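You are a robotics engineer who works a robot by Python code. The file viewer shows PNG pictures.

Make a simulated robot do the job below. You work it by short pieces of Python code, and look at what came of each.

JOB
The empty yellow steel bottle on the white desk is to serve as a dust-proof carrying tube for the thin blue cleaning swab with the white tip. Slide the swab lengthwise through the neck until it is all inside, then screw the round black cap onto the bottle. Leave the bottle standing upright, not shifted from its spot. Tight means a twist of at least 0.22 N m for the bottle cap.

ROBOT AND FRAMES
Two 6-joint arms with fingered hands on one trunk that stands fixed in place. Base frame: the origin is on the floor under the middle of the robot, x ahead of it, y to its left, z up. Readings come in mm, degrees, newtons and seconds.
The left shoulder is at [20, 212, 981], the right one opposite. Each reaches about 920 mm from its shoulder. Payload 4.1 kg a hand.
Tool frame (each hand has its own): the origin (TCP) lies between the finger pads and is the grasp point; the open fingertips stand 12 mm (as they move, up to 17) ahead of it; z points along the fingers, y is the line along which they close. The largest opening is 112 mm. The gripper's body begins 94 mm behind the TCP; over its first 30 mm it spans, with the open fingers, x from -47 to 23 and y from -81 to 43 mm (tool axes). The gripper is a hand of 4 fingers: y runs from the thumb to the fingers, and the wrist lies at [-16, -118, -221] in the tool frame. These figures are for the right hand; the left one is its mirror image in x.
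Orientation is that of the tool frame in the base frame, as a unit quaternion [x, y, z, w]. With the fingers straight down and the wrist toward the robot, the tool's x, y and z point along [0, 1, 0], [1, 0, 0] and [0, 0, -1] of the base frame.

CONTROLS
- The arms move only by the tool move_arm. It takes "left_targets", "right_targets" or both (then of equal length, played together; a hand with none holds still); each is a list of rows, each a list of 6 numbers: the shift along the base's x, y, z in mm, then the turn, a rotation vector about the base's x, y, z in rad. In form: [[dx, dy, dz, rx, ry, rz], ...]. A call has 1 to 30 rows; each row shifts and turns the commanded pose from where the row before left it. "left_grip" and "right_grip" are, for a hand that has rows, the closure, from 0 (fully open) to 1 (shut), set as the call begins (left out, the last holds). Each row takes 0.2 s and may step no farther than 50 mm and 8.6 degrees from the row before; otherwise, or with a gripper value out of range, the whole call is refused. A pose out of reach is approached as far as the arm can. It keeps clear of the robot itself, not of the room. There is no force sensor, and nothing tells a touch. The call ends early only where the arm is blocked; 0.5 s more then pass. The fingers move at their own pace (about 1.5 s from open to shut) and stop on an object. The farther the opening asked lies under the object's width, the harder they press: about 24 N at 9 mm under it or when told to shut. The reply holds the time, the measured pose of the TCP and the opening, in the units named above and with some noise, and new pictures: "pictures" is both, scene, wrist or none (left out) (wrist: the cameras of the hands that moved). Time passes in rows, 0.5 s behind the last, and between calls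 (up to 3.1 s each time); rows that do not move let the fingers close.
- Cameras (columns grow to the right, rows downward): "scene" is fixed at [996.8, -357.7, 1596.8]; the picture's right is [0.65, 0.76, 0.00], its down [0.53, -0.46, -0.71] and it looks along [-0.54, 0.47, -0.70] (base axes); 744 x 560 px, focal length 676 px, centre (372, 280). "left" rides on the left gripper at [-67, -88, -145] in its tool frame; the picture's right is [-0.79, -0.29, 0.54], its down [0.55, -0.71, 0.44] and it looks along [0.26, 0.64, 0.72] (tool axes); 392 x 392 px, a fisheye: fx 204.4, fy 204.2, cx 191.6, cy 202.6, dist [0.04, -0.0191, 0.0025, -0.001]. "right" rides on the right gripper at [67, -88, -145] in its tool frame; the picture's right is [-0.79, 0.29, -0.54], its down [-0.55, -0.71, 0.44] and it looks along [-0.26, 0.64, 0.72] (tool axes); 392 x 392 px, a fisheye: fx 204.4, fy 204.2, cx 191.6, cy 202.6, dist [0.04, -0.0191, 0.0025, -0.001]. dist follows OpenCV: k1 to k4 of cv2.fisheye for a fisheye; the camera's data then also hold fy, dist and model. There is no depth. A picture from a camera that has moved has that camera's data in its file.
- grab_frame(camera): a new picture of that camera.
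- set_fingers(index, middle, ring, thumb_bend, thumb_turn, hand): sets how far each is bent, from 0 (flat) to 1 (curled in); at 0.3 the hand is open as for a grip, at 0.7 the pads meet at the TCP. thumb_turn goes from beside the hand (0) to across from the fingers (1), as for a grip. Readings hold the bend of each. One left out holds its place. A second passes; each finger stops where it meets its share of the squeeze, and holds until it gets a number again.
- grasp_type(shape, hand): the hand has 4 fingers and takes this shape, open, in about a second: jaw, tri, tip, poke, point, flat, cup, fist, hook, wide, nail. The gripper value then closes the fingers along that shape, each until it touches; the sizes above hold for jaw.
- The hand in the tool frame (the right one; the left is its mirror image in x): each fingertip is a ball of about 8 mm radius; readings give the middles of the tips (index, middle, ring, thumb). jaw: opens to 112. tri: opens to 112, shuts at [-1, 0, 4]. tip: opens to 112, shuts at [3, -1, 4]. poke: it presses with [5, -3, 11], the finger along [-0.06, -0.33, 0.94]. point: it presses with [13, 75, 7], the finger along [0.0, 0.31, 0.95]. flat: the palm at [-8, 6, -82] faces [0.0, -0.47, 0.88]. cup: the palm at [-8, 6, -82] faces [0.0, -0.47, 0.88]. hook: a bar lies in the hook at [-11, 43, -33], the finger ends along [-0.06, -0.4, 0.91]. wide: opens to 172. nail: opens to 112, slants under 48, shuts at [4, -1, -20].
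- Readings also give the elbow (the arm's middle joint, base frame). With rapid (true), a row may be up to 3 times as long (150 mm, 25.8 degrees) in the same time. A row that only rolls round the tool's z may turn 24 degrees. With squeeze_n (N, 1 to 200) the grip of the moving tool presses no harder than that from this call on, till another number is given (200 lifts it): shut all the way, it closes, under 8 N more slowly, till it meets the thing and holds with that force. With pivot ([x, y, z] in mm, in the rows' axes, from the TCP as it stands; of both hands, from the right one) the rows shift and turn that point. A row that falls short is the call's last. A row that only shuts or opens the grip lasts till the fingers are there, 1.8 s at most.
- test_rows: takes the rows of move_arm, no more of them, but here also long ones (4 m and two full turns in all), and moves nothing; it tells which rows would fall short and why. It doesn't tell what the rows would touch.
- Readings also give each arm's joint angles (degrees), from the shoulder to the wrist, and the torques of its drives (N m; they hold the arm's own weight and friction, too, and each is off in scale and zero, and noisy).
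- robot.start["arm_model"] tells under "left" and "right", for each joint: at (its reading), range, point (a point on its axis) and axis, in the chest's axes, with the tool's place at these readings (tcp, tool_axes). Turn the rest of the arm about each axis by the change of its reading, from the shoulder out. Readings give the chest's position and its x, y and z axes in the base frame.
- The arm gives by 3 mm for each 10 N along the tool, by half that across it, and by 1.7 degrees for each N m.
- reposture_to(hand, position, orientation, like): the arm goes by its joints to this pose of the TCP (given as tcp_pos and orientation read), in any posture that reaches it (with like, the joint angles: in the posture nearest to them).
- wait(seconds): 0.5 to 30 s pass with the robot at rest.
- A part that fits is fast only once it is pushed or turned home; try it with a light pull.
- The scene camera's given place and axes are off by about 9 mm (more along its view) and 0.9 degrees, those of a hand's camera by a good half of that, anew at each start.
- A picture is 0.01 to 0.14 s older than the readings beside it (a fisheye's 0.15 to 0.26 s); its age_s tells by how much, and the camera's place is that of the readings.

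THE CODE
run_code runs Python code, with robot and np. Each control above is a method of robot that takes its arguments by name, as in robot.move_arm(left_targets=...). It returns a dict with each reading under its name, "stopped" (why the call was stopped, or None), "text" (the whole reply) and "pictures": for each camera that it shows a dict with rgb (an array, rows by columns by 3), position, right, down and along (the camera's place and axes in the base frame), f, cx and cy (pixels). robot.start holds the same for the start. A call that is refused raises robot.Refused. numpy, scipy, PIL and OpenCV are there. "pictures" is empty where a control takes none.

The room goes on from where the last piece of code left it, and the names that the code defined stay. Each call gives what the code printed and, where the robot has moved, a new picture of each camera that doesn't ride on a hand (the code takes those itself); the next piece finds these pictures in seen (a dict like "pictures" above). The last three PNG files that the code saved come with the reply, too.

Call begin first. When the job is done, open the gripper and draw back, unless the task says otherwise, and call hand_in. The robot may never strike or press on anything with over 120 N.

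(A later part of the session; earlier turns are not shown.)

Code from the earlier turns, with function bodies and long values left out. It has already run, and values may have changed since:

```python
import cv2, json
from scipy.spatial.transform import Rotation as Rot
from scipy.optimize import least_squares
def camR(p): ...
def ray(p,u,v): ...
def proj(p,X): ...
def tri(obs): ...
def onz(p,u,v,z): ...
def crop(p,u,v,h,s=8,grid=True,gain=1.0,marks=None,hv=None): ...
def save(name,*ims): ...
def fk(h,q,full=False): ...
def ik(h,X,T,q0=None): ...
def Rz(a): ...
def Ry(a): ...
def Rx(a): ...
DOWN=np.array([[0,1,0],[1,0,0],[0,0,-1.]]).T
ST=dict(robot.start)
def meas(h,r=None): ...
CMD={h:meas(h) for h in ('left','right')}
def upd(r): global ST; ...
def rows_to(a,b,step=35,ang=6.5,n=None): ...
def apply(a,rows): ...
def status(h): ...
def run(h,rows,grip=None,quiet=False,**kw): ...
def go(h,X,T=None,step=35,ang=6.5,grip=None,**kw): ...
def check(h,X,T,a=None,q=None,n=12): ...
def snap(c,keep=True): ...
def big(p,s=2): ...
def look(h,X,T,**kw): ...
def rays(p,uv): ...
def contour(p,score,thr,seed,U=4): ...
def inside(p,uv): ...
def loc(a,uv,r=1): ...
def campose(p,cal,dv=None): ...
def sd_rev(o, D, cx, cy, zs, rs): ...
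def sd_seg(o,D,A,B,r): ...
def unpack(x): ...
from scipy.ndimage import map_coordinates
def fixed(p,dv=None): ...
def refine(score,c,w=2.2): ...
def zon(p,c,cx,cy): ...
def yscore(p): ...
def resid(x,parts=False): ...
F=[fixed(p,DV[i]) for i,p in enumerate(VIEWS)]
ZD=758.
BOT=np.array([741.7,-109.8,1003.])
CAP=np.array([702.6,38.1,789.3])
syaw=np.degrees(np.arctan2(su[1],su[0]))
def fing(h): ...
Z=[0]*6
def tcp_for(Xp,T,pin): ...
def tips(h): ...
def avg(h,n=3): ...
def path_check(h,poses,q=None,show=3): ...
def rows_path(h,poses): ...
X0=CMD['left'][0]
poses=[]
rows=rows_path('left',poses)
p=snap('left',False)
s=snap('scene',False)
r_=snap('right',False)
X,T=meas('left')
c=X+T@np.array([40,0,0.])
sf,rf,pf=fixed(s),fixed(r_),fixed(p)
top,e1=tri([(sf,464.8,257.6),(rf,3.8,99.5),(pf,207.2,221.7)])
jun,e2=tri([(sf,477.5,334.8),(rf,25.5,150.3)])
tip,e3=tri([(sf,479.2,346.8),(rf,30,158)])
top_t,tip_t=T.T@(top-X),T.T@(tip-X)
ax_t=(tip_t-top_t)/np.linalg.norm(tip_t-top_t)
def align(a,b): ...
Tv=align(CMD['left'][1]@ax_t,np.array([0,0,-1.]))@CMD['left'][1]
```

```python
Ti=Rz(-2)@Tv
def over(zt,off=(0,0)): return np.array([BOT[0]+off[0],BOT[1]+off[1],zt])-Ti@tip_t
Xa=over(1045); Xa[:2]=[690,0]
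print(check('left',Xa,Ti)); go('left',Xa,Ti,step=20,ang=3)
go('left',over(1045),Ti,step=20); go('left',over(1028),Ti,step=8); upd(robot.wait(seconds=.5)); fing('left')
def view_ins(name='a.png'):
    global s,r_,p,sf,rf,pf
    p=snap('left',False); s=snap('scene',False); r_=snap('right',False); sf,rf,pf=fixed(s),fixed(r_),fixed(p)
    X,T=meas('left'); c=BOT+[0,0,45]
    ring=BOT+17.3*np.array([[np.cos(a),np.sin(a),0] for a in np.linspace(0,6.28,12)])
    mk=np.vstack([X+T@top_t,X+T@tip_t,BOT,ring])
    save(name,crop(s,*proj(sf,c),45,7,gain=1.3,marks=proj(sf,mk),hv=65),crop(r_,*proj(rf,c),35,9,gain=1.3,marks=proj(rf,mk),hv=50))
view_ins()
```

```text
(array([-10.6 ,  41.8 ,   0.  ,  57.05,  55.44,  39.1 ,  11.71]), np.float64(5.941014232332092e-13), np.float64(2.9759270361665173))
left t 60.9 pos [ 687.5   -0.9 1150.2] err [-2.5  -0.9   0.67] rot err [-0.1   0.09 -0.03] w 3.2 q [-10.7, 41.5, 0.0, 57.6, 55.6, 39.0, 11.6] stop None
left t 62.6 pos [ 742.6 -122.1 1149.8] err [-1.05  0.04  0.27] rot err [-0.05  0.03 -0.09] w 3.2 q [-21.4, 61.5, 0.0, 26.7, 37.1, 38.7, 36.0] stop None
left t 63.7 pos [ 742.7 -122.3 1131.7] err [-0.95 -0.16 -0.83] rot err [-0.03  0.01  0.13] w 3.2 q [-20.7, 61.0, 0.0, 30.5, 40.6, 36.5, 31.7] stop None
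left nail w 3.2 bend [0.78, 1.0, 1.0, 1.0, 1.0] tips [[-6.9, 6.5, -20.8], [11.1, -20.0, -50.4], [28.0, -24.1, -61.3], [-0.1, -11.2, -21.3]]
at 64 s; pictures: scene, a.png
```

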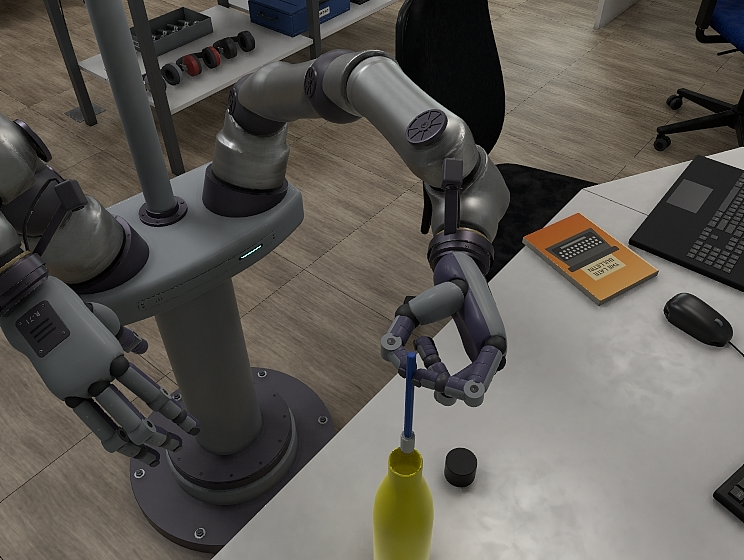

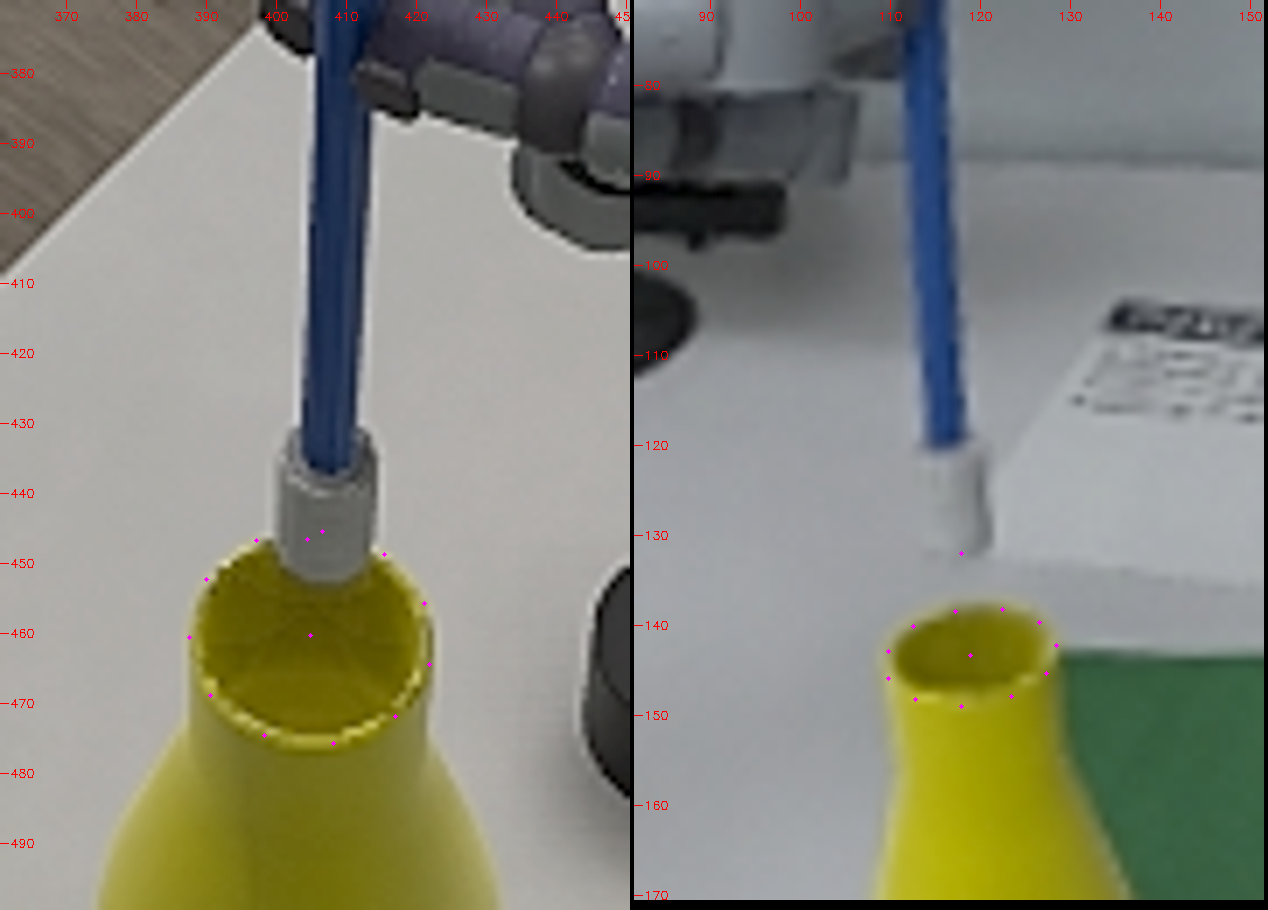

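```python
go('left',over(995,(0.8,0)),Ti,step=7); go('left',over(945,(0.8,0)),Ti,step=8); upd(robot.wait(seconds=.5)); fing('left'); print(ST['left_joint torques'])
view_ins()
```

```text
left t 65.6 pos [ 744.5 -122.5 1099. ] err [ 0.05 -0.36 -0.53] rot err [-0.19 -0.05  0.2 ] w 3.2 q [-19.2, 61.5, 0.0, 34.9, 46.8, 33.9, 24.0] stop None
left t 67.4 pos [ 745.2 -121.9 1050.2] err [0.75 0.24 0.67] rot err [-0.16  0.02  0.03] w 3.2 q [-17.0, 62.9, 0.0, 39.9, 56.4, 31.7, 12.1] stop None
left nail w 3.2 bend [0.78, 1.0, 1.0, 1.0, 1.0] tips [[-6.9, 6.5, -20.8], [11.1, -20.0, -50.4], [28.0, -24.1, -61.3], [-0.1, -11.2, -21.3]]
[-8.86, -26.98, -0.03, -7.94, 0.42, -0.2, 0.02]
at 68 s; pictures: scene, a.png
```

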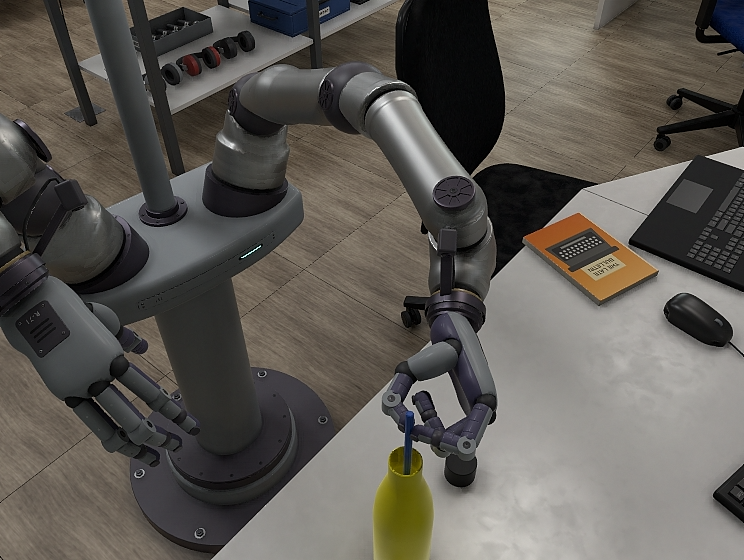

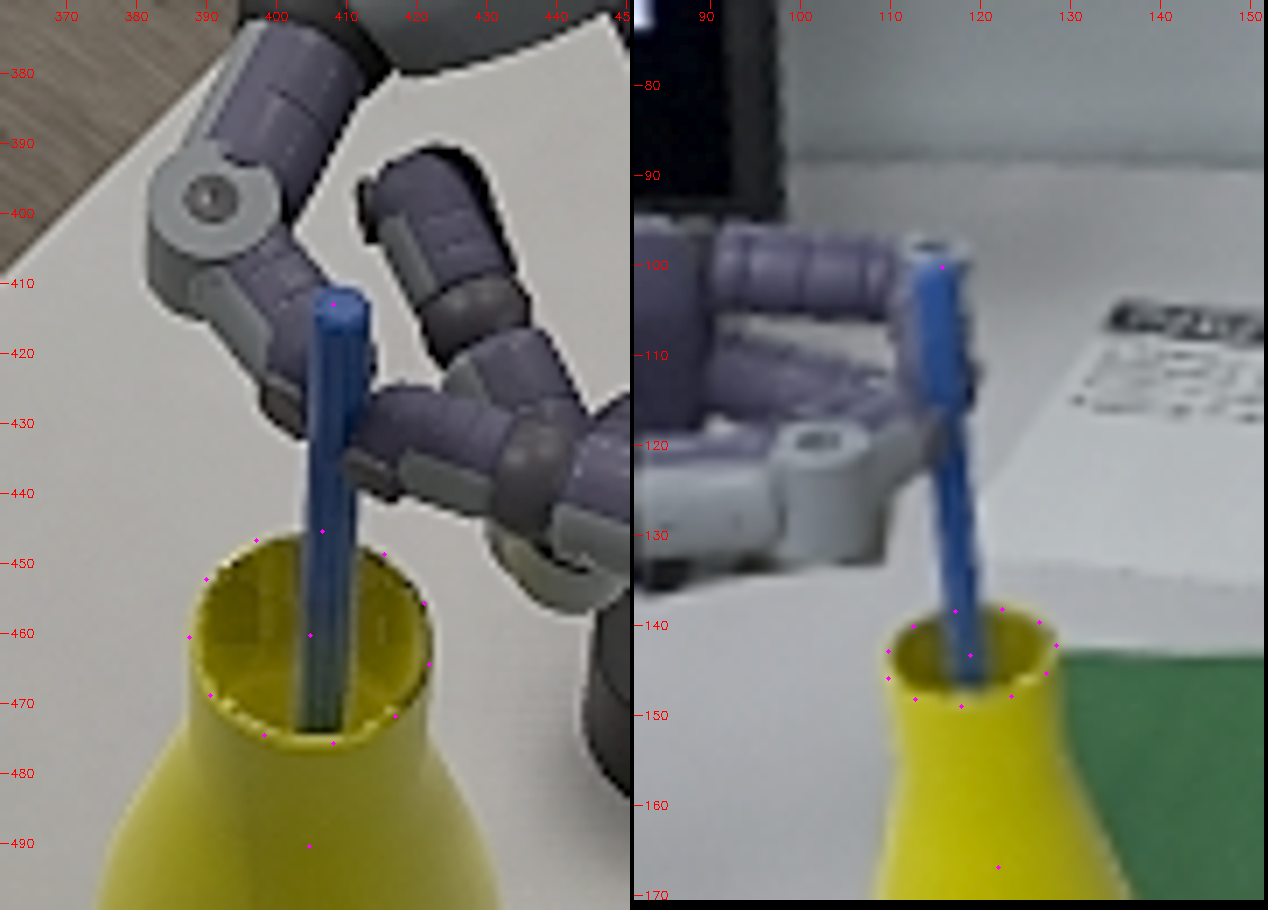

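```python
go('left',over(938,(0.3,0)),Ti,step=7)
run('left',[Z,Z,Z],grip=0.8); upd(robot.wait(seconds=1.0)); fing('left')
view_ins()
```

```text
left t 68.6 pos [ 743.7 -122.4 1042. ] err [-0.25 -0.26 -0.53] rot err [-0.22  0.2  -0.01] w 3.2 q [-16.6, 63.0, 0.0, 40.9, 58.2, 31.4, 9.9] stop None
left t 70.1 pos [ 743.7 -122.3 1042.3] err [-0.25 -0.16 -0.23] rot err [-0.1  -0.14 -0.04] w 22.7 q [-16.6, 63.0, 0.0, 40.9, 58.1, 31.4, 10.0] stop None
left nail w 22.7 bend [0.73, 0.91, 0.94, 0.5, 1.0] tips [[-7.4, 17.9, -18.9], [10.9, -16.3, -35.7], [26.6, -22.1, -45.0], [-0.7, -20.2, -20.7]]
at 71 s; pictures: scene, a.png
```

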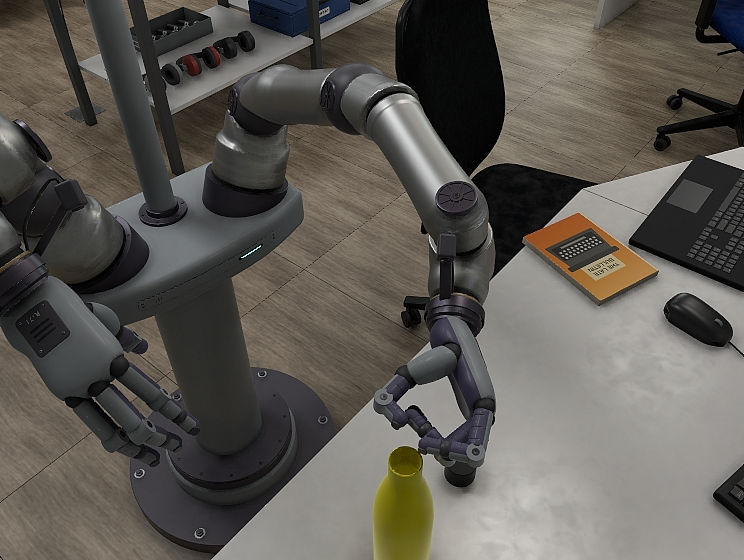

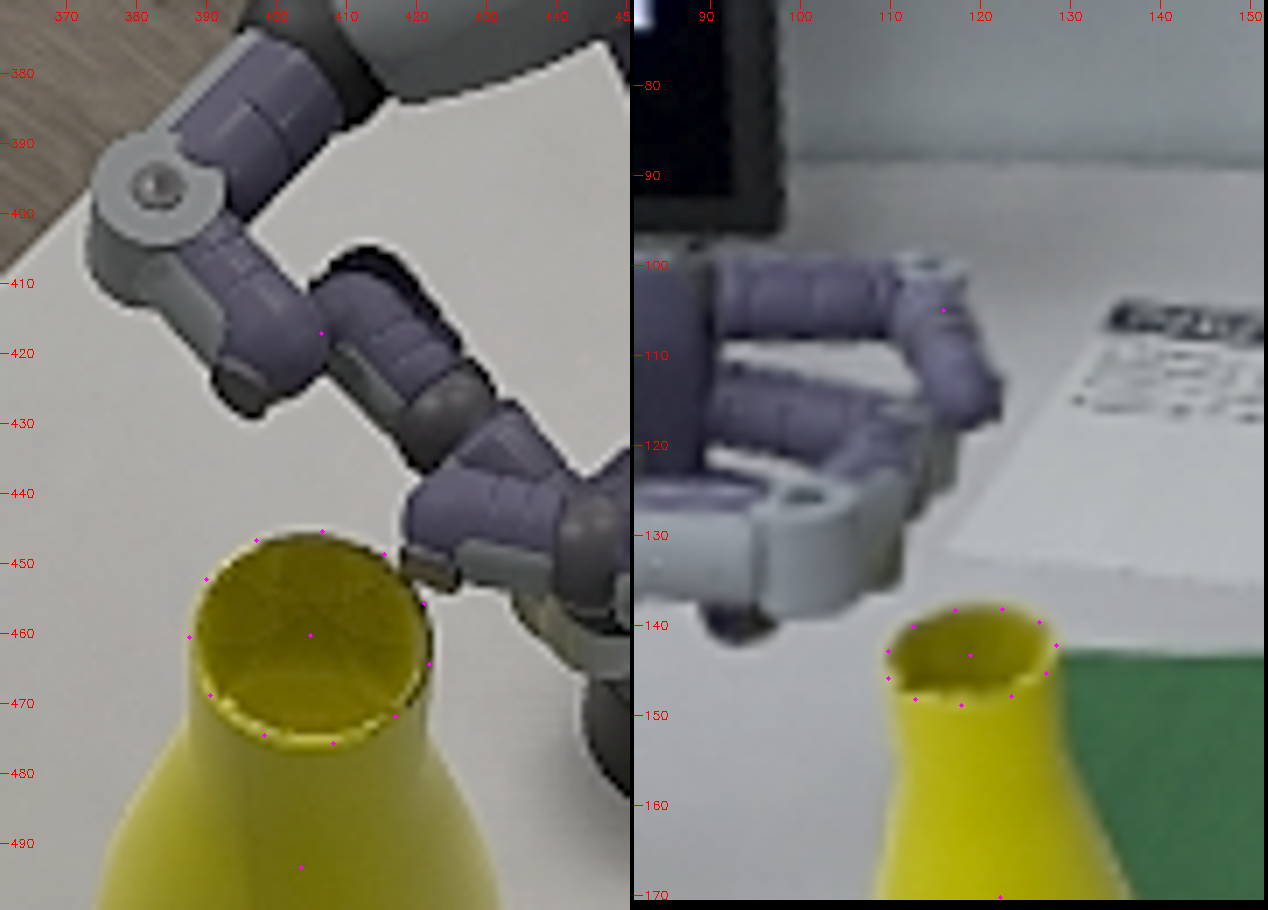

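```python
go('left',CMD['left'][0]+[-8,25,30],step=12); go('left',[660,170,1040],Rz(3)@DOWN@Ry(-85),step=30)
upd(robot.grasp_type(shape='jaw',hand='left')); fing('left')
upd(robot.grasp_type(shape='tri',hand='right')); fing('right')
for g in (0.35,0.5,0.63,0.7,0.9):
    run('right',[Z,Z],grip=g,quiet=True); fing('right')
for tilt in (10,15,20,25,30):
    print('tilt',tilt); q=None
    for yaw in range(20,-101,-10):
        q2,e=ik('right',np.array([BOT[0],BOT[1],1005.]),Rz(yaw)@DOWN@Ry(tilt),q)
        if e<.5: q=q2; print('  ',yaw,q.round(0))
```

```text
left t 72.6 pos [ 735.7  -97.3 1072.7] err [-0.25 -0.16  0.17] rot err [-0.2   0.18  0.22] w 22.7 q [-15.8, 58.1, 0.0, 44.3, 56.6, 32.9, 11.6] stop None
left t 75.0 pos [ 660.2  169.6 1040.5] err [ 0.2 -0.4  0.5] rot err [0.1  0.16 0.05] w 22.7 q [14.4, 42.7, 0.0, 69.8, 81.1, 57.1, -31.5] stop None
left jaw w 101.6 bend [0.31, 0.37, 0.38, 0.33, 0.97] tips [[-12.1, 61.9, 3.5], [11.1, 53.2, 4.6], [32.8, 52.5, 2.2], [-2.1, -63.0, 2.7]]
right tri w 111.7 bend [0.3, 0.3, 0.9, 0.3, 0.97] tips [[11.5, 62.7, 4.0], [-10.6, 63.8, 3.3], [-26.7, -19.2, -37.4], [0.1, -63.9, 2.0]]
right tri w 71.7 bend [0.44, 0.44, 0.94, 0.44, 0.99] tips [[9.1, 44.0, 4.0], [-12.0, 43.4, 3.3], [-27.1, -23.1, -45.0], [0.1, -44.2, 4.3]]
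right tri w 54.4 bend [0.5, 0.5, 0.94, 0.5, 1.0] tips [[9.0, 35.0, 5.4], [-10.3, 34.7, 3.7], [-27.1, -23.1, -45.0], [-0.3, -37.2, 2.6]]
right tri w 41.2 bend [0.56, 0.55, 0.94, 0.55, 1.0] tips [[9.0, 27.0, 5.7], [-11.2, 28.7, 5.3], [-26.8, -21.3, -45.8], [0.4, -29.4, 3.5]]
right tri w 33.0 bend [0.58, 0.58, 0.94, 0.58, 1.0] tips [[8.1, 24.6, 4.8], [-10.8, 25.0, 3.9], [-27.3, -21.5, -46.0], [-0.9, -25.8, 3.2]]
right tri w 9.7 bend [0.66, 0.66, 0.94, 0.66, 1.0] tips [[6.5, 12.5, 4.8], [-11.5, 14.0, 4.2], [-27.4, -21.3, -46.2], [-0.5, -13.3, 3.4]]
tilt 10
   10 [-16.  62.   0.  24. -13.  62.   5.]
   0 [-17.  56.   0.  41. -23.  52.  23.]
   -10 [-19.  54.   0.  48. -34.  49.  41.]
   -20 [-20.  54.   0.  51. -43.  51.  57.]
   -30 [-22.  55.   0.  50. -49.  56.  70.]
   -40 [-23.  59.   0.  45. -52.  64.  79.]
   -50 [-24.  68.   0.  27. -52.  76.  81.]
tilt 15
   10 [-14.  64.   0.  18.  -7.  65.   4.]
   0 [-16.  55.   0.  41. -18.  50.  21.]
   -10 [-17.  52.   0.  52. -30.  45.  41.]
   -20 [-19.  51.   0.  57. -41.  45.  60.]
   -30 [-20.  51.   0.  59. -50.  49.  75.]
   -40 [-22.  54.   0.  57. -54.  55.  87.]
   -50 [-23.  57.   0.  50. -56.  64.  95.]
   -60 [-25.  64.   0.  37. -56.  74.  98.]
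tilt 20
   0 [-14.  54.   0.  42. -11.  49.  19.]
   -10 [-16.  50.   0.  54. -25.  41.  39.]
   -20 [-17.  48.   0.  62. -40.  38.  61.]
   -30 [-19.  48.   0.  66. -51.  41.  80.]
   -40 [-21.  50.   0.  66. -58.  47.  94.]
   -50 [-22.  52.   0.  62. -60.  55. 104.]
   -60 [-24.  57.   0.  54. -60.  65. 110.]
   -70 [-26.  64.   0.  40. -59.  76. 112.]
tilt 25
   0 [-12.  53.   0.  42.  -5.  47.  16.]
   -10 [-14.  49.   0.  56. -19.  37.  37.]
   -20 [-16.  46.   0.  66. -37.  32.  62.]
   -30 [-17.  46.   0.  72. -54.  34.  86.]
   -40 [-19.  46.   0.  73. -63.  40. 103.]
   -50 [-21.  49.   0.  71. -66.  48. 113.]
   -60 [-23.  52.   0.  66. -66.  57. 120.]
   -70 [-25.  57.   0.  57. -64.  67. 125.]
   -80 [-26.  66.   0.  39. -62.  79. 125.]
tilt 30
   0 [-11.  53.   0.  42.   2.  47.  13.]
   -10 [-13.  48.   0.  57. -12.  34.  33.]
   -20 [-15.  45.   0.  70. -34.  27.  62.]
   -30 [-16.  43.   0.  78. -58.  27.  93.]
   -40 [-17.  44.   0.  80. -70.  33. 113.]
   -50 [-20.  46.   0.  79. -73.  42. 124.]
   -60 [-22.  49.   0.  75. -72.  51. 131.]
   -70 [-24.  53.   0.  67. -70.  61. 135.]
   -80 [-26.  59.   0.  56. -67.  72. 137.]
   -90 [-27.  71.   0.  31. -64.  86. 133.]
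at 84 s; pictures: scene
```

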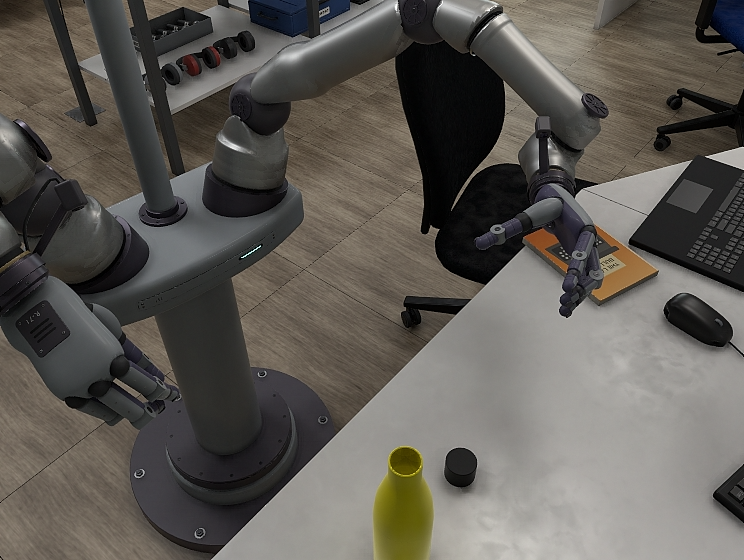

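```python
CAMO=np.array([67,-88,-145.])
Tl=Rz(-62)@DOWN@Ry(38); Xl=np.array([BOT[0],BOT[1],1200])-Tl@CAMO; print(Xl)
Xm=np.array([640,-230,1090.]); Tm=Rz(-40)@DOWN@Ry(30)
q,w,dq=check('right',Xm,Tm); print(q,w,dq); print(check('right',Xl+[0,0,10],Tl,(Xm,Tm),q))
```

```text
[ 815.22 -170.38 1044.49]
[-12.08  20.06   0.    97.54 -60.68  31.56  98.67] 8.544528522822196e-12 7.604431472954893
(array([-16.71,  56.92,   0.  ,  46.46, -62.93,  50.1 , 114.14]), np.float64(1.6939979479234005e-12), np.float64(9.543723575521142))
at 84 s; pictures: none, as the robot has not moved
```

```python
go('right',Xm,Tm,step=30); go('right',Xl+[0,0,10],Tl,step=25,ang=4); upd(robot.wait(seconds=.5))
r_=snap('right',False); rf=fixed(r_); print(rf['position']); uv=proj(rf,BOT); print(uv)
save('a.png',big(r_),crop(r_,*uv,28,14,gain=1.6))
```

```text
right t 85.4 pos [ 641.2 -230.9 1091.8] err [ 1.2 -0.9  1.8] rot err [ 0.14 -0.12 -0.  ] w 10.4 q [-12.1, 20.1, 0.0, 97.3, -60.5, 31.5, 98.6] stop None
right t 87.7 pos [ 815.6 -169.7 1054.6] err [0.38 0.68 0.11] rot err [ 0.4  -0.04  0.04] w 10.4 q [-16.8, 57.1, 0.0, 45.7, -62.3, 50.3, 113.7] stop None
[ 744.4  -109.59 1204.29]
[210.51 361.16]
at 88 s; pictures: scene, a.png
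```

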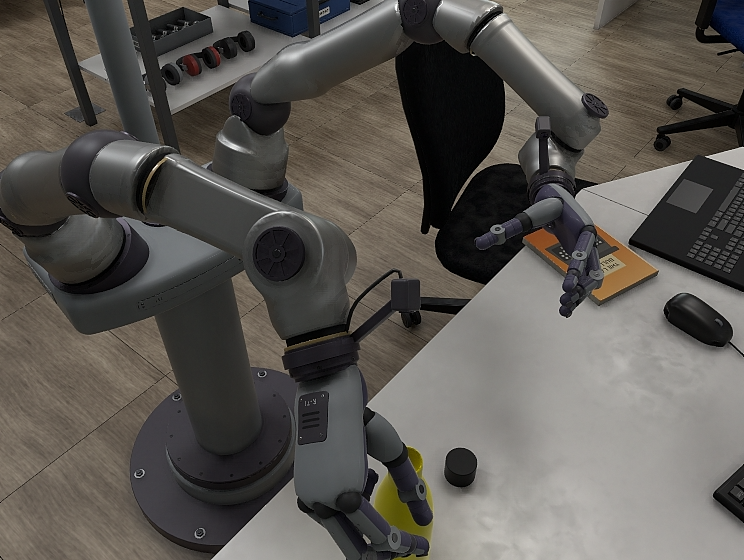

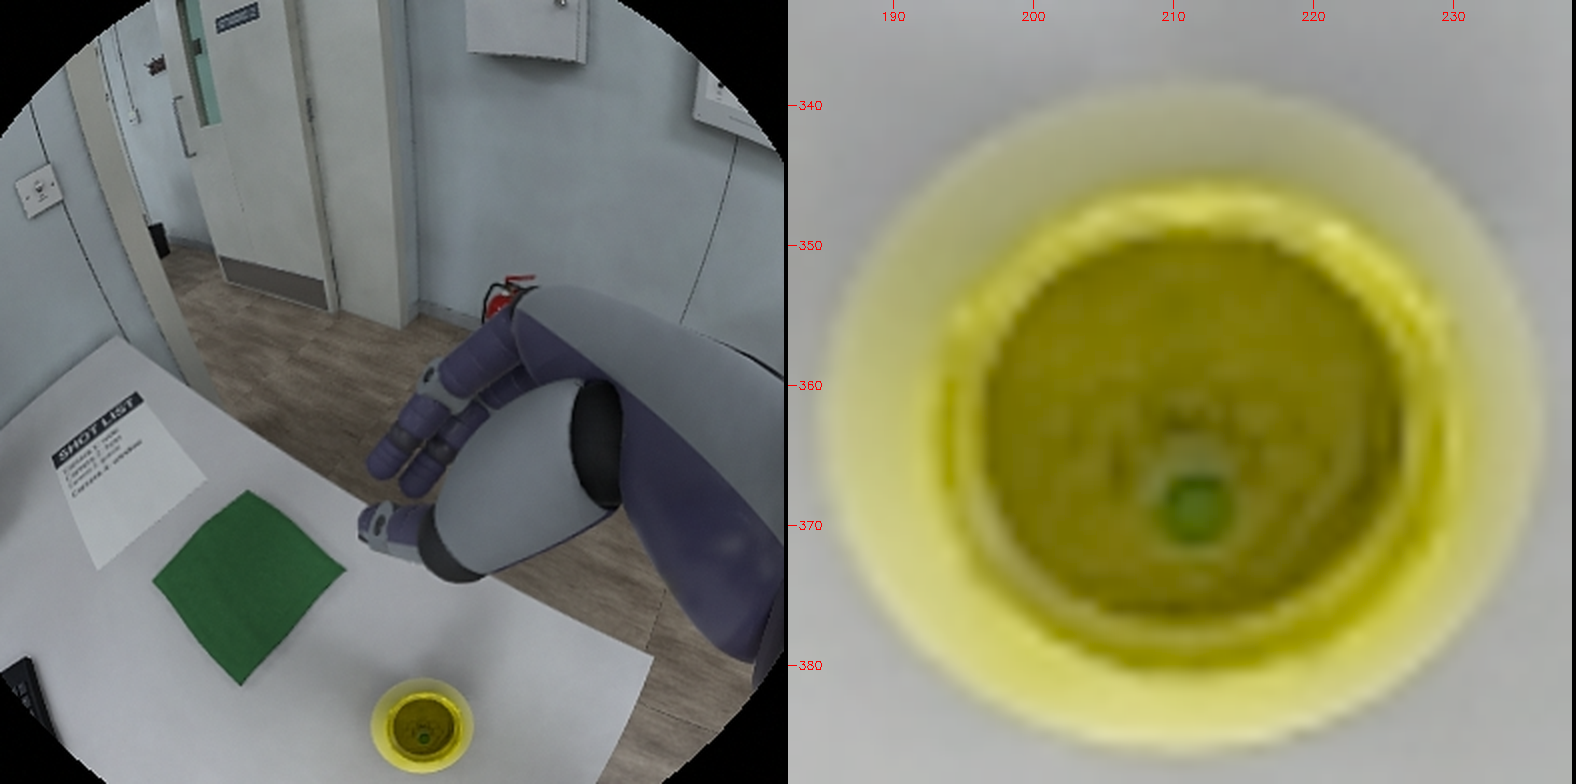

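```python
for z in (500,600,800,1000): print('chair',z,onz(F[0],428,230,z),onz(F[0],500,110,z))
XL=np.array([660,290,900.]); TL=Rz(15)@DOWN@Ry(-80); q,w,dq=check('left',XL,TL); print(q,w,dq,fk('left',q,True)[2][[3,5]])
TILT=15
def TC(yaw): return Rz(yaw)@DOWN@Ry(TILT)
CC=np.array([-0.7,-1.0,4.0])  # cap axis point in the tool frame at the height of the tips
Xc=np.array([CAP[0],CAP[1],777.])-TC(-25)@CC
seq=[([690,-90,1090],Rz(-45)@DOWN@Ry(25)),([660,30,1040],TC(-30)),(Xc+[0,0,80],TC(-25)),(Xc,TC(-25))]
a=CMD['right'];q=None
for X,T in seq:
    q,w,dq=check('right',X,T,a,q); a=(np.array(X,float),T); print(q,w,dq,fk('right',q,True)[2][[3,5]].ravel())
```

```text
chair 500 [ 88.59 607.28 500.  ] [-177.7  1195.38  500.  ]
chair 600 [170.94 518.7  600.  ] [ -71.18 1053.41  600.  ]
chair 800 [335.63 341.54 800.  ] [141.87 769.48 800.  ]
chair 1000 [ 500.33  164.38 1000.  ] [ 354.91  485.55 1000.  ]
[ 29.05  51.36   0.    70.36  85.97  56.88 -48.5 ] 1.1820474910547262e-12 1.6604935458694925 [[ 293.97  424.77 1120.51]
 [ 488.64  472.8   922.24]]
[-27.14  38.99   0.    73.87 -58.74  52.71 104.41] 7.280744815298691e-13 5.1621022008103665 [ 253.58 -190.82 1272.31  529.71  -83.12 1283.62]
[-35.68  48.07   0.    69.19 -54.71  55.44  93.32] 1.996200863917543e-12 1.2068545471610292 [ 264.66 -122.89 1249.48  521.03   25.7  1249.51]
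[-26.01  60.43   0.    78.47 -76.17  36.07 111.81] 1.0838065778133419e-11 2.10980395005452 [ 327.07 -123.29 1175.22  565.29   20.96 1070.56]
[-21.9   66.56   0.    81.41 -92.35  32.7  127.36] 5.018136699726095e-13 1.376796585539907 [ 350.26 -126.51 1134.29  565.29   20.97  990.55]
at 88 s; pictures: none, as the robot has not moved
```

```python
XL=np.array([680,250,900.]); TL=Rz(10)@DOWN@Ry(-80); print(check('left',XL,TL)); go('left',XL,TL,step=30,grip=0)
go('right',CMD['right'][0]+[-20,10,20],step=20)
for X,T in seq[:2]: go('right',X,T,step=30,grip=0.36)
go('right',Xc+[0,0,60],TC(-25),step=30); upd(robot.wait(seconds=.5)); fing('right')
def circ(c,r,n=16): return np.array(c)+r*np.array([[np.cos(a),np.sin(a),0] for a in np.linspace(0,2*np.pi,n,endpoint=False)])
def three():
    global s,r_,p,sf,rf,pf
    p=snap('left',False); s=snap('scene',False); r_=snap('right',False); sf,rf,pf=fixed(s),fixed(r_),fixed(p)
three(); mk=np.vstack([circ(CAP,20.8),circ([CAP[0],CAP[1],ZD],20.8),tips('right')])
save('a.png',crop(r_,*proj(rf,CAP+[0,0,20]),70,5,gain=1.4,marks=proj(rf,mk)),crop(p,*proj(pf,CAP+[0,0,20]),50,7,gain=1.3,marks=proj(pf,mk)))
```

```text
(array([ 24.65,  55.11,   0.  ,  63.69,  82.27,  57.21, -43.21]), np.float64(5.238570068254031e-13), np.float64(1.2051066546481408))
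left t 89.8 pos [680.  250.2 901.3] err [0.  0.2 1.3] rot err [-0.07 -0.18 -0.1 ] w 107.4 q [24.7, 54.9, 0.0, 63.8, 82.2, 57.3, -43.3] stop None
right t 90.5 pos [ 794.4 -159.5 1075.2] err [-0.82  0.88  0.71] rot err [ 0.26 -0.08  0.11] w 10.4 q [-18.5, 51.8, 0.0, 54.3, -65.0, 50.3, 118.5] stop None
right t 92.0 pos [ 690.5  -90.7 1092.3] err [ 0.5 -0.7  2.3] rot err [ 0.1  -0.08 -0.17] w 73.0 q [-27.2, 38.9, 0.0, 73.7, -58.7, 52.9, 104.5] stop None
right t 93.4 pos [ 661.2   30.1 1039.8] err [ 1.2  0.1 -0.2] rot err [ 0.22 -0.11 -0.45] w 73.0 q [-35.7, 48.3, 0.0, 68.7, -54.7, 55.7, 93.6] stop None
right t 95.3 pos [703.6  39.7 842.4] err [0.25 2.35 1.36] rot err [-0.03 -0.11 -0.39] w 73.0 q [-25.2, 62.1, 0.0, 78.9, -79.6, 35.4, 115.5] stop None
right tri w 73.0 bend [0.44, 0.45, 0.94, 0.44, 0.99] tips [[10.4, 43.2, 5.2], [-10.9, 43.6, 3.4], [-27.4, -21.3, -46.2], [-0.3, -44.7, 4.0]]
at 96 s; pictures: scene, a.png
```

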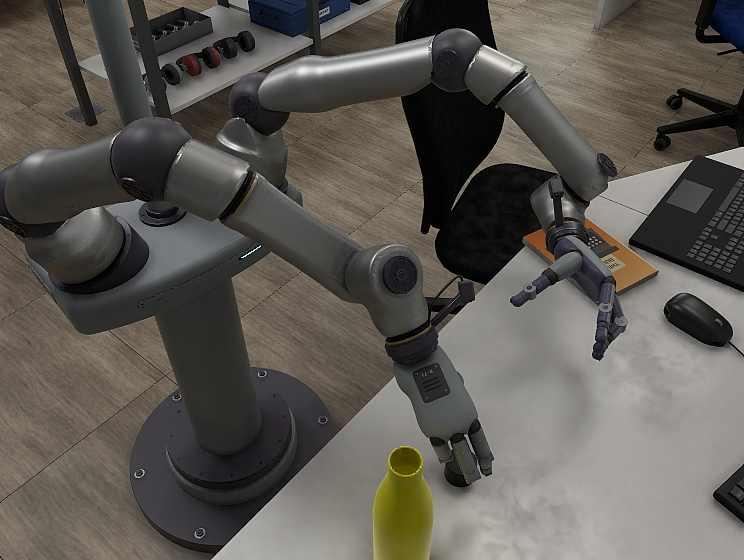

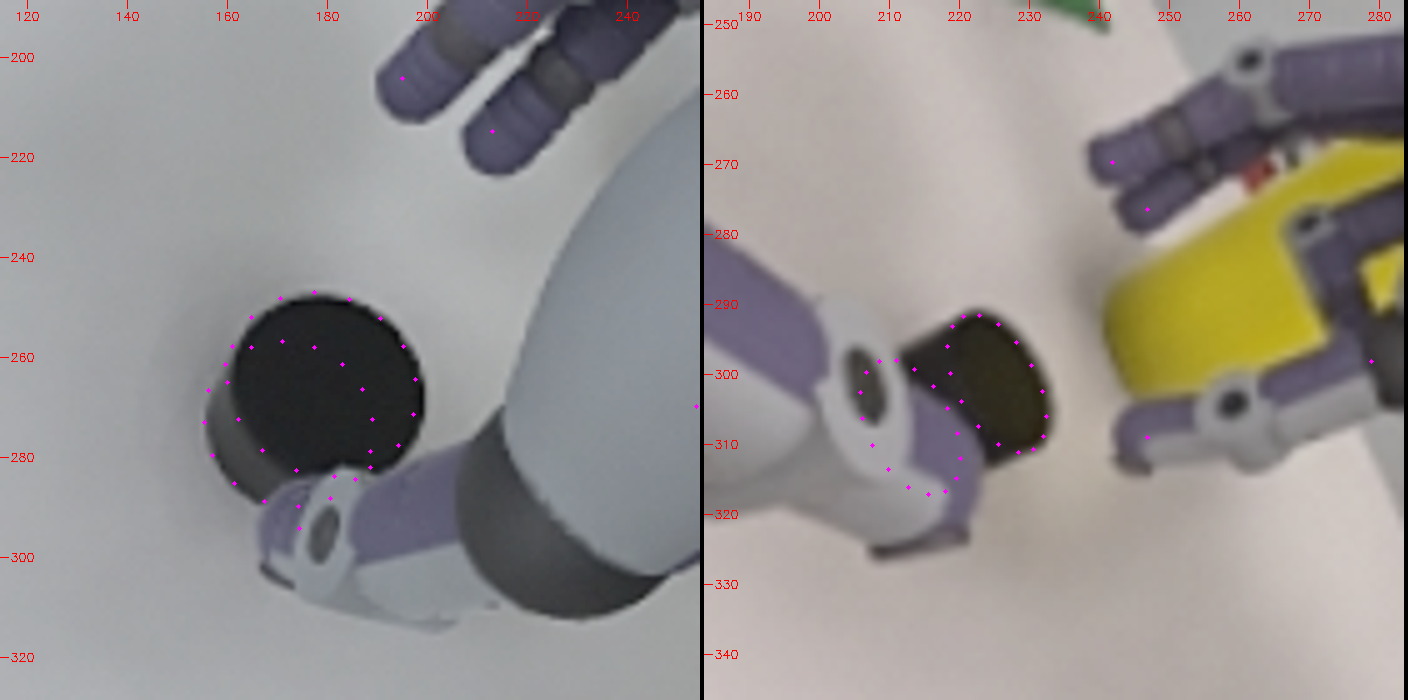

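```python
CC=np.array([-0.7,-0.2,4.0])
Xc=np.array([CAP[0]+0.3,CAP[1]-1.0,776.])-TC(-25)@CC
go('right',Xc+[0,0,15],step=15); go('right',Xc,step=6); a,t,f=avg('right',2); print(a+TC(-25)@CC,t); print(tips('right'))
run('right',[Z,Z],grip=0.55,squeeze_n=10,quiet=True)
run('right',[Z],grip=1.0,squeeze_n=10); upd(robot.wait(seconds=1)); fing('right'); print(ST['right_joint torques']); print(tips('right'))
three(); mk=np.vstack([circ(CAP,20.8),circ([CAP[0],CAP[1],ZD],20.8),tips('right')])
save('a.png',crop(r_,*proj(rf,CAP),50,7,gain=1.4,marks=proj(rf,mk)),crop(p,*proj(pf,CAP),35,10,gain=1.3,marks=proj(pf,mk)))
GR0=(r_,s,p)
```

```text
right t 97.0 pos [704.6  36.4 793.9] err [ 1.67 -0.29 -1.14] rot err [-0.03 -0.11 -0.39] w 73.0 q [-22.7, 65.5, 0.0, 81.0, -89.4, 33.4, 125.0] stop None
right t 97.9 pos [703.9  37.4 780.7] err [0.97 0.71 0.66] rot err [-0.04 -0.13 -0.24] w 73.0 q [-22.1, 66.8, 0.0, 81.0, -91.9, 33.0, 127.2] stop None
[703.87  37.81 777.06] [ -7.   -21.66   0.61  -5.95  -0.82   0.19   0.03]
[[747.82  29.17 778.96]
 [739.16   9.98 775.18]
 [668.11  11.84 818.68]
 [663.85  57.24 777.17]]
right t 101.2 pos [703.9  37.4 781.2] err [0.97 0.71 1.16] rot err [-0.03 -0.11 -0.39] w 36.7 q [-22.1, 66.7, 0.0, 81.1, -91.9, 33.0, 127.3] stop None
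right tri w 35.8 bend [0.56, 0.57, 1.0, 0.57, 1.0] tips [[7.7, 27.5, 4.7], [-11.2, 25.0, 4.9], [-27.0, -24.2, -62.2], [-0.2, -27.2, 3.6]]
[-7.21, -21.42, 0.52, -5.88, -0.79, 0.12, 0.02]
[[732.46  33.42 778.71]
 [722.4   18.05 773.62]
 [663.85   9.7  834.23]
 [679.65  49.73 777.62]]
at 102 s; pictures: scene, a.png
```

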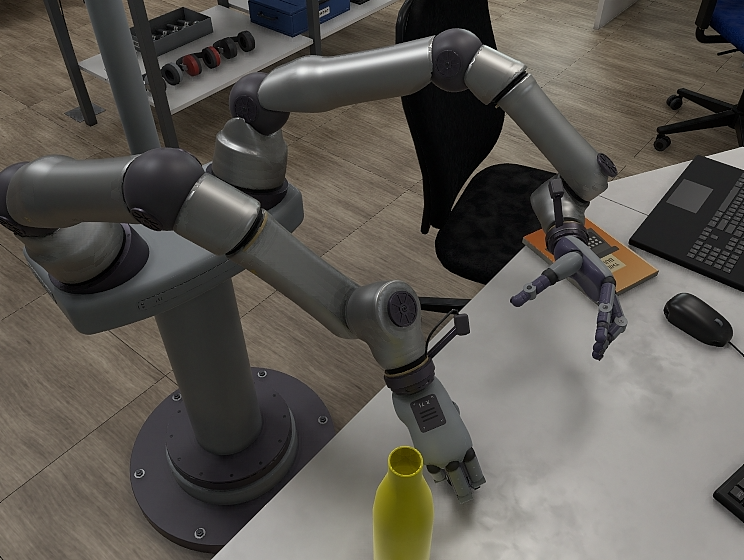

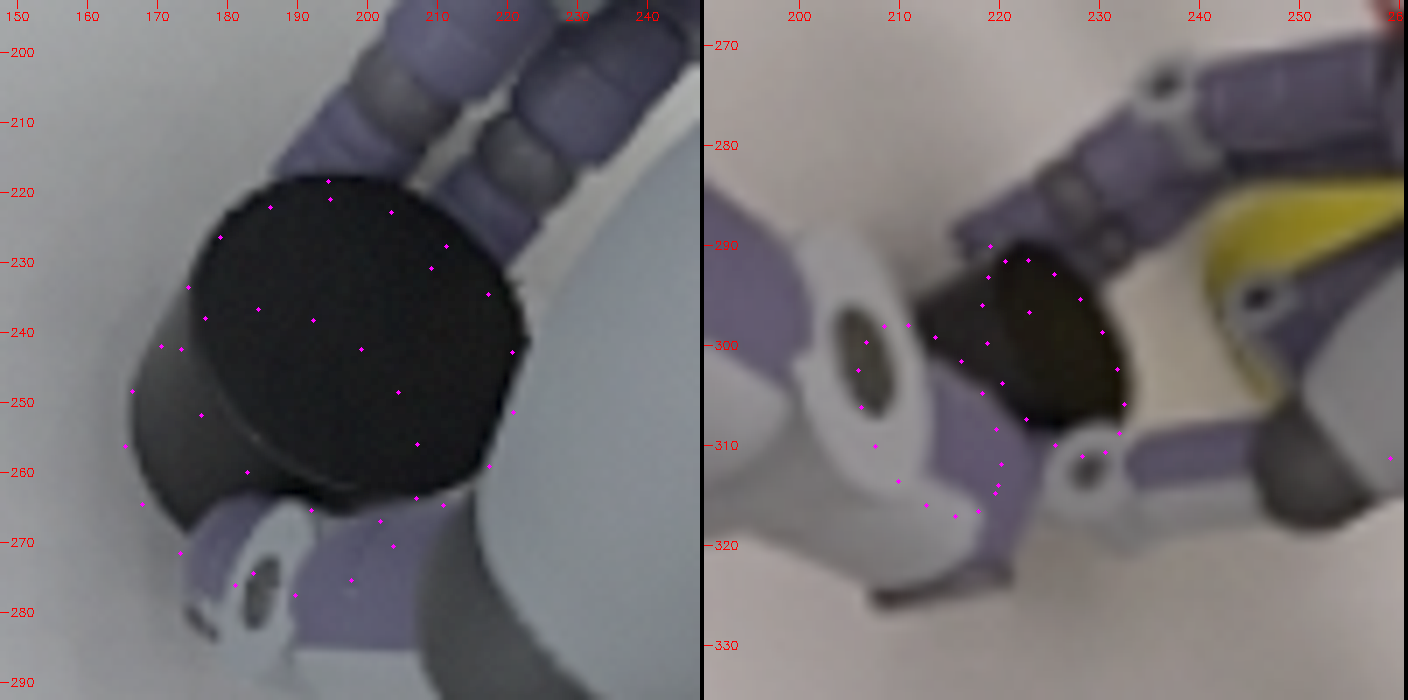

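```python
Xg_,Tg_=meas('right')
run('right',[[0,0,5,0,0,0]]*2+[[0,0,10,0,0,0]]*3+[[0,0,20,0,0,0]]*5); upd(robot.wait(seconds=.5)); fing('right')
three(); X,T=meas('right'); c=X+T@CC
save('a.png',crop(GR0[0],197,240,45,7,gain=1.8),crop(r_,197,240,45,7,gain=1.8))
save('b.png',crop(p,*proj(pf,c),35,10,gain=1.5),crop(s,*proj(sf,c),50,7,gain=1.5))
```

```text
right t 104.7 pos [704.9  38.2 921.7] err [1.97 1.51 1.66] rot err [ 0.06 -0.05 -0.38] w 35.9 q [-29.0, 57.7, 0.0, 71.9, -64.1, 41.5, 99.4] stop None
right tri w 35.9 bend [0.56, 0.57, 1.0, 0.57, 1.0] tips [[7.7, 27.5, 4.7], [-11.2, 25.0, 4.9], [-28.6, -24.1, -63.3], [-0.2, -27.2, 3.6]]
at 105 s; pictures: scene, a.png, b.png
```

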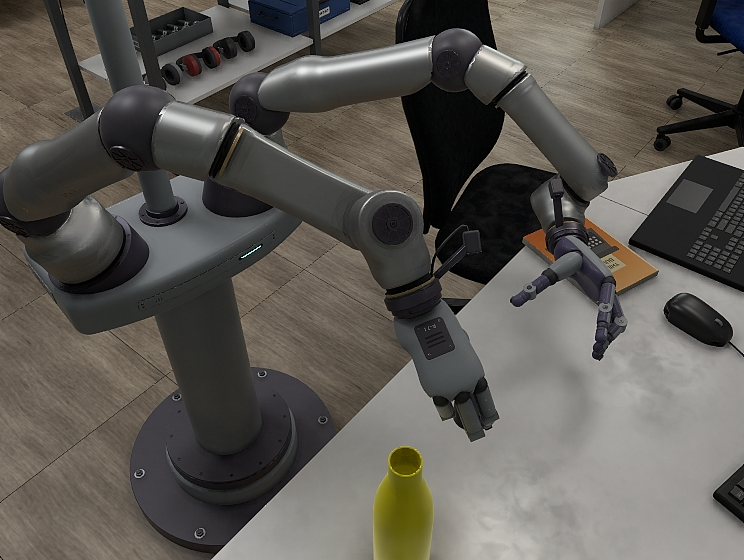

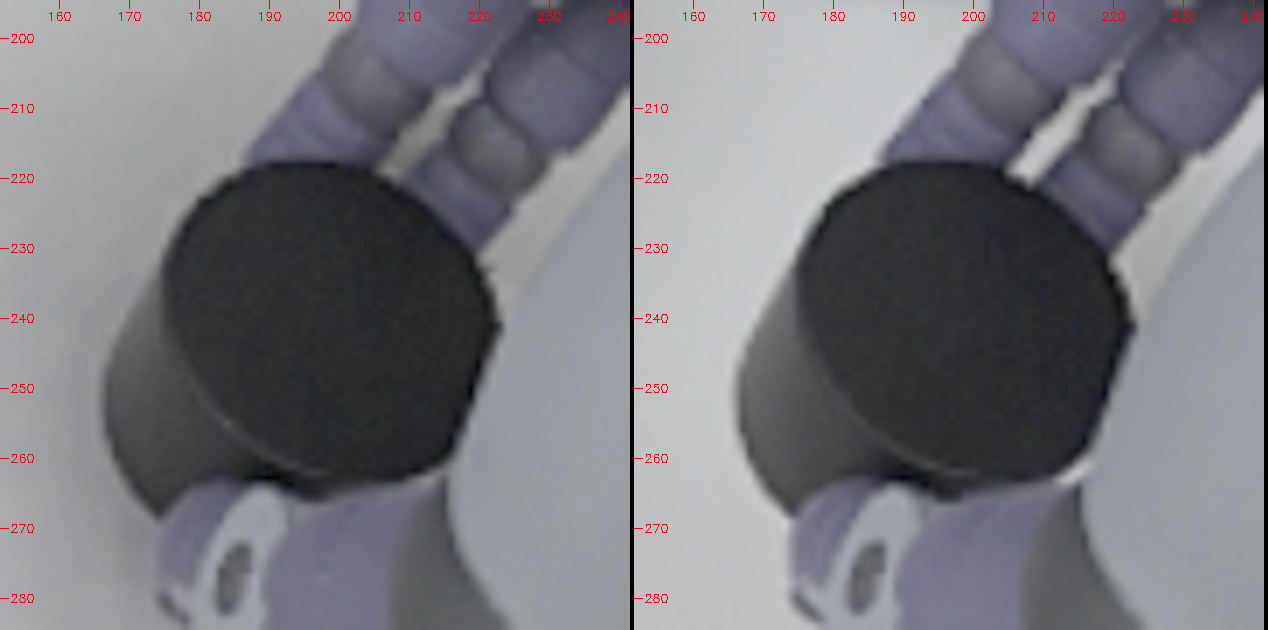

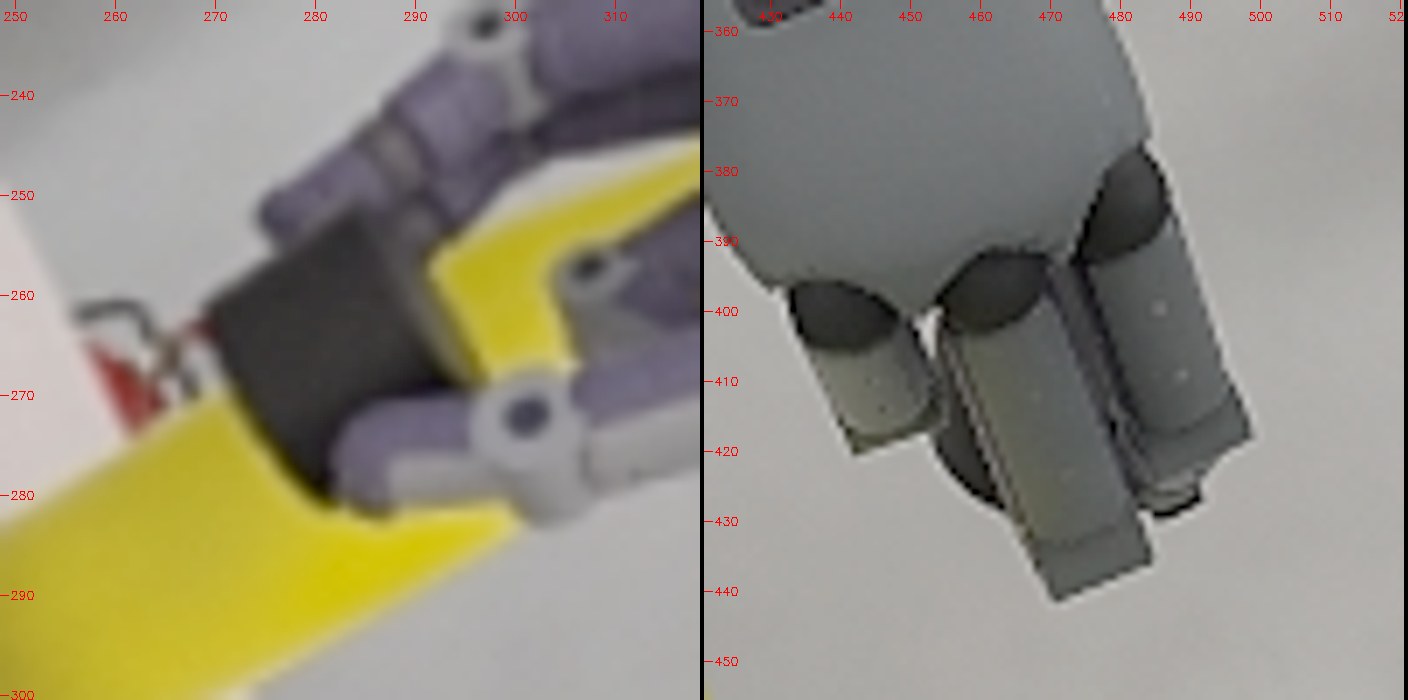

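```python
from scipy.spatial import ConvexHull
CR,CHH=20.8,31.2
def cyl_pts(c,a,r=CR,h=CHH,n=72):
    a=a/np.linalg.norm(a); e1=np.cross(a,[0.3,1,0.1]); e1/=np.linalg.norm(e1); e2=np.cross(a,e1); t=np.linspace(0,2*np.pi,n,endpoint=False)[:,None]
    ring=r*(np.cos(t)*e1+np.sin(t)*e2); return np.vstack([c+ring,c-a*h+ring])
def hull_sd(P2,Q):
    H=ConvexHull(P2); return (Q@H.equations[:,:2].T+H.equations[:,2]).max(1)
def find_edges(pf,pts3,w=3.0,ming=12,step=1.5):
    P2=proj(pf,pts3); V=P2[ConvexHull(P2).vertices]; V=np.vstack([V,V[:1]]); L=np.r_[0,np.cumsum(np.linalg.norm(np.diff(V,axis=0),axis=1))]
    g=255*(pf['rgb'].astype(float).mean(2)/255)**(1/1.0); out=[]
    for l in np.arange(0,L[-1],step):
        f=lambda x:np.array([np.interp(x%L[-1],L,V[:,0]),np.interp(x%L[-1],L,V[:,1])])
        q=f(l); t=f(l+1)-f(l-1); n=np.array([t[1],-t[0]])/np.linalg.norm(t)
        ss=np.arange(-w,w+.01,.1); pr=map_coordinates(g,(q+ss[:,None]*n)[:,::-1].T,order=3,prefilter=True) if False else map_coordinates(g,(q+ss[:,None]*n)[:,::-1].T,order=1)
        d=pr[14:]-pr[:-14]; j=d.argmax()
        if d[j]>ming and 0<j<len(d)-1 and pr[j]<75: out.append(q+n*ss[j+7])
    return np.array(out)
def fit_cap(views,c0,a0=np.array([0,0,1.]),fix_axis=False,masks=None,iters=3,show='a.png'):
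    x=np.r_[c0,a0[:2]/a0[2]]
    for it in range(iters):
        E=[find_edges(v,cyl_pts(x[:3],np.r_[x[3:5],1]),w=3.5 if it==0 else 2) for v in views]
        if masks: E=[e if m is None else e[m(e)] for e,m in zip(E,masks)]
        def f(x):
            P3=cyl_pts(x[:3],np.r_[x[3:5],1])
            return np.concatenate([hull_sd(proj(v,P3),e) for v,e in zip(views,E) if len(e)]+[x[3:5]*(1000 if fix_axis else 0.5),(x[:3]-c0)*0.02])
        so=least_squares(f,x,loss='cauchy',f_scale=0.3,x_scale=[1,1,1,.03,.03]); x=so.x
    ims=[]
    for v,e in zip(views,E):
        P2=proj(v,cyl_pts(x[:3],np.r_[x[3:5],1],n=36)); m=P2.mean(0); hh=int(np.abs(P2-m).max()*1.4); sc=max(1,560//(2*hh))
        im=crop(v,*m,hh,sc,gain=1.7,marks=P2)
        for q in e: cv2.circle(im,(int((q[0]-round(m[0])+hh+.5)*sc),int((q[1]-round(m[1])+hh+.5)*sc)),1,(0,255,0),-1)
        ims.append(im)
    if show: save(show,*ims)
    print('cap top',x[:3],'lean deg',np.degrees(x[3:5]),'med res',np.median(np.abs(so.fun)),[len(e) for e in E])
    return x[:3],np.r_[x[3:5],1]/np.linalg.norm(np.r_[x[3:5],1])
c0=X+T@(Tg_.T@(CAP+[1.5,0,0]-Xg_))
mr=lambda e:~((e[:,0]>218)&(e[:,1]>241))&~((e[:,1]>262)&(e[:,0]>173))
ml=lambda e:~((e[:,0]>281)&(e[:,1]>268))
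c,a=fit_cap([rf,pf],c0,masks=[mr,ml]); print(T.T@(c-X),T.T@a)
c2,a2=fit_cap([rf],c0,masks=[mr],show=None); print(T.T@(c2-X),T.T@a2)
c3,a3=fit_cap([fixed(GR0[0])],CAP+[1.5,0,0],masks=[mr],fix_axis=True,show='b.png'); print(Tg_.T@(c3-Xg_),Tg_.T@a3)
```

```text
cap top [703.73  37.26 932.75] lean deg [ 1.08 -0.84] med res 0.127241990129626 [66, 34]
[  1.96  -0.8  -11.13] [ 0.25  0.03 -0.97]
cap top [703.    37.77 933.56] lean deg [ 0.53 -0.27] med res 0.1268055878894785 [69]
[  2.32  -1.68 -11.87] [ 0.26  0.01 -0.97]
cap top [703.02  38.67 795.1 ] lean deg [-0. -0.] med res 0.13172586025697797 [74]
[  4.35  -1.31 -13.22] [ 0.26  0.   -0.97]
at 105 s; pictures: a.png, b.png
```

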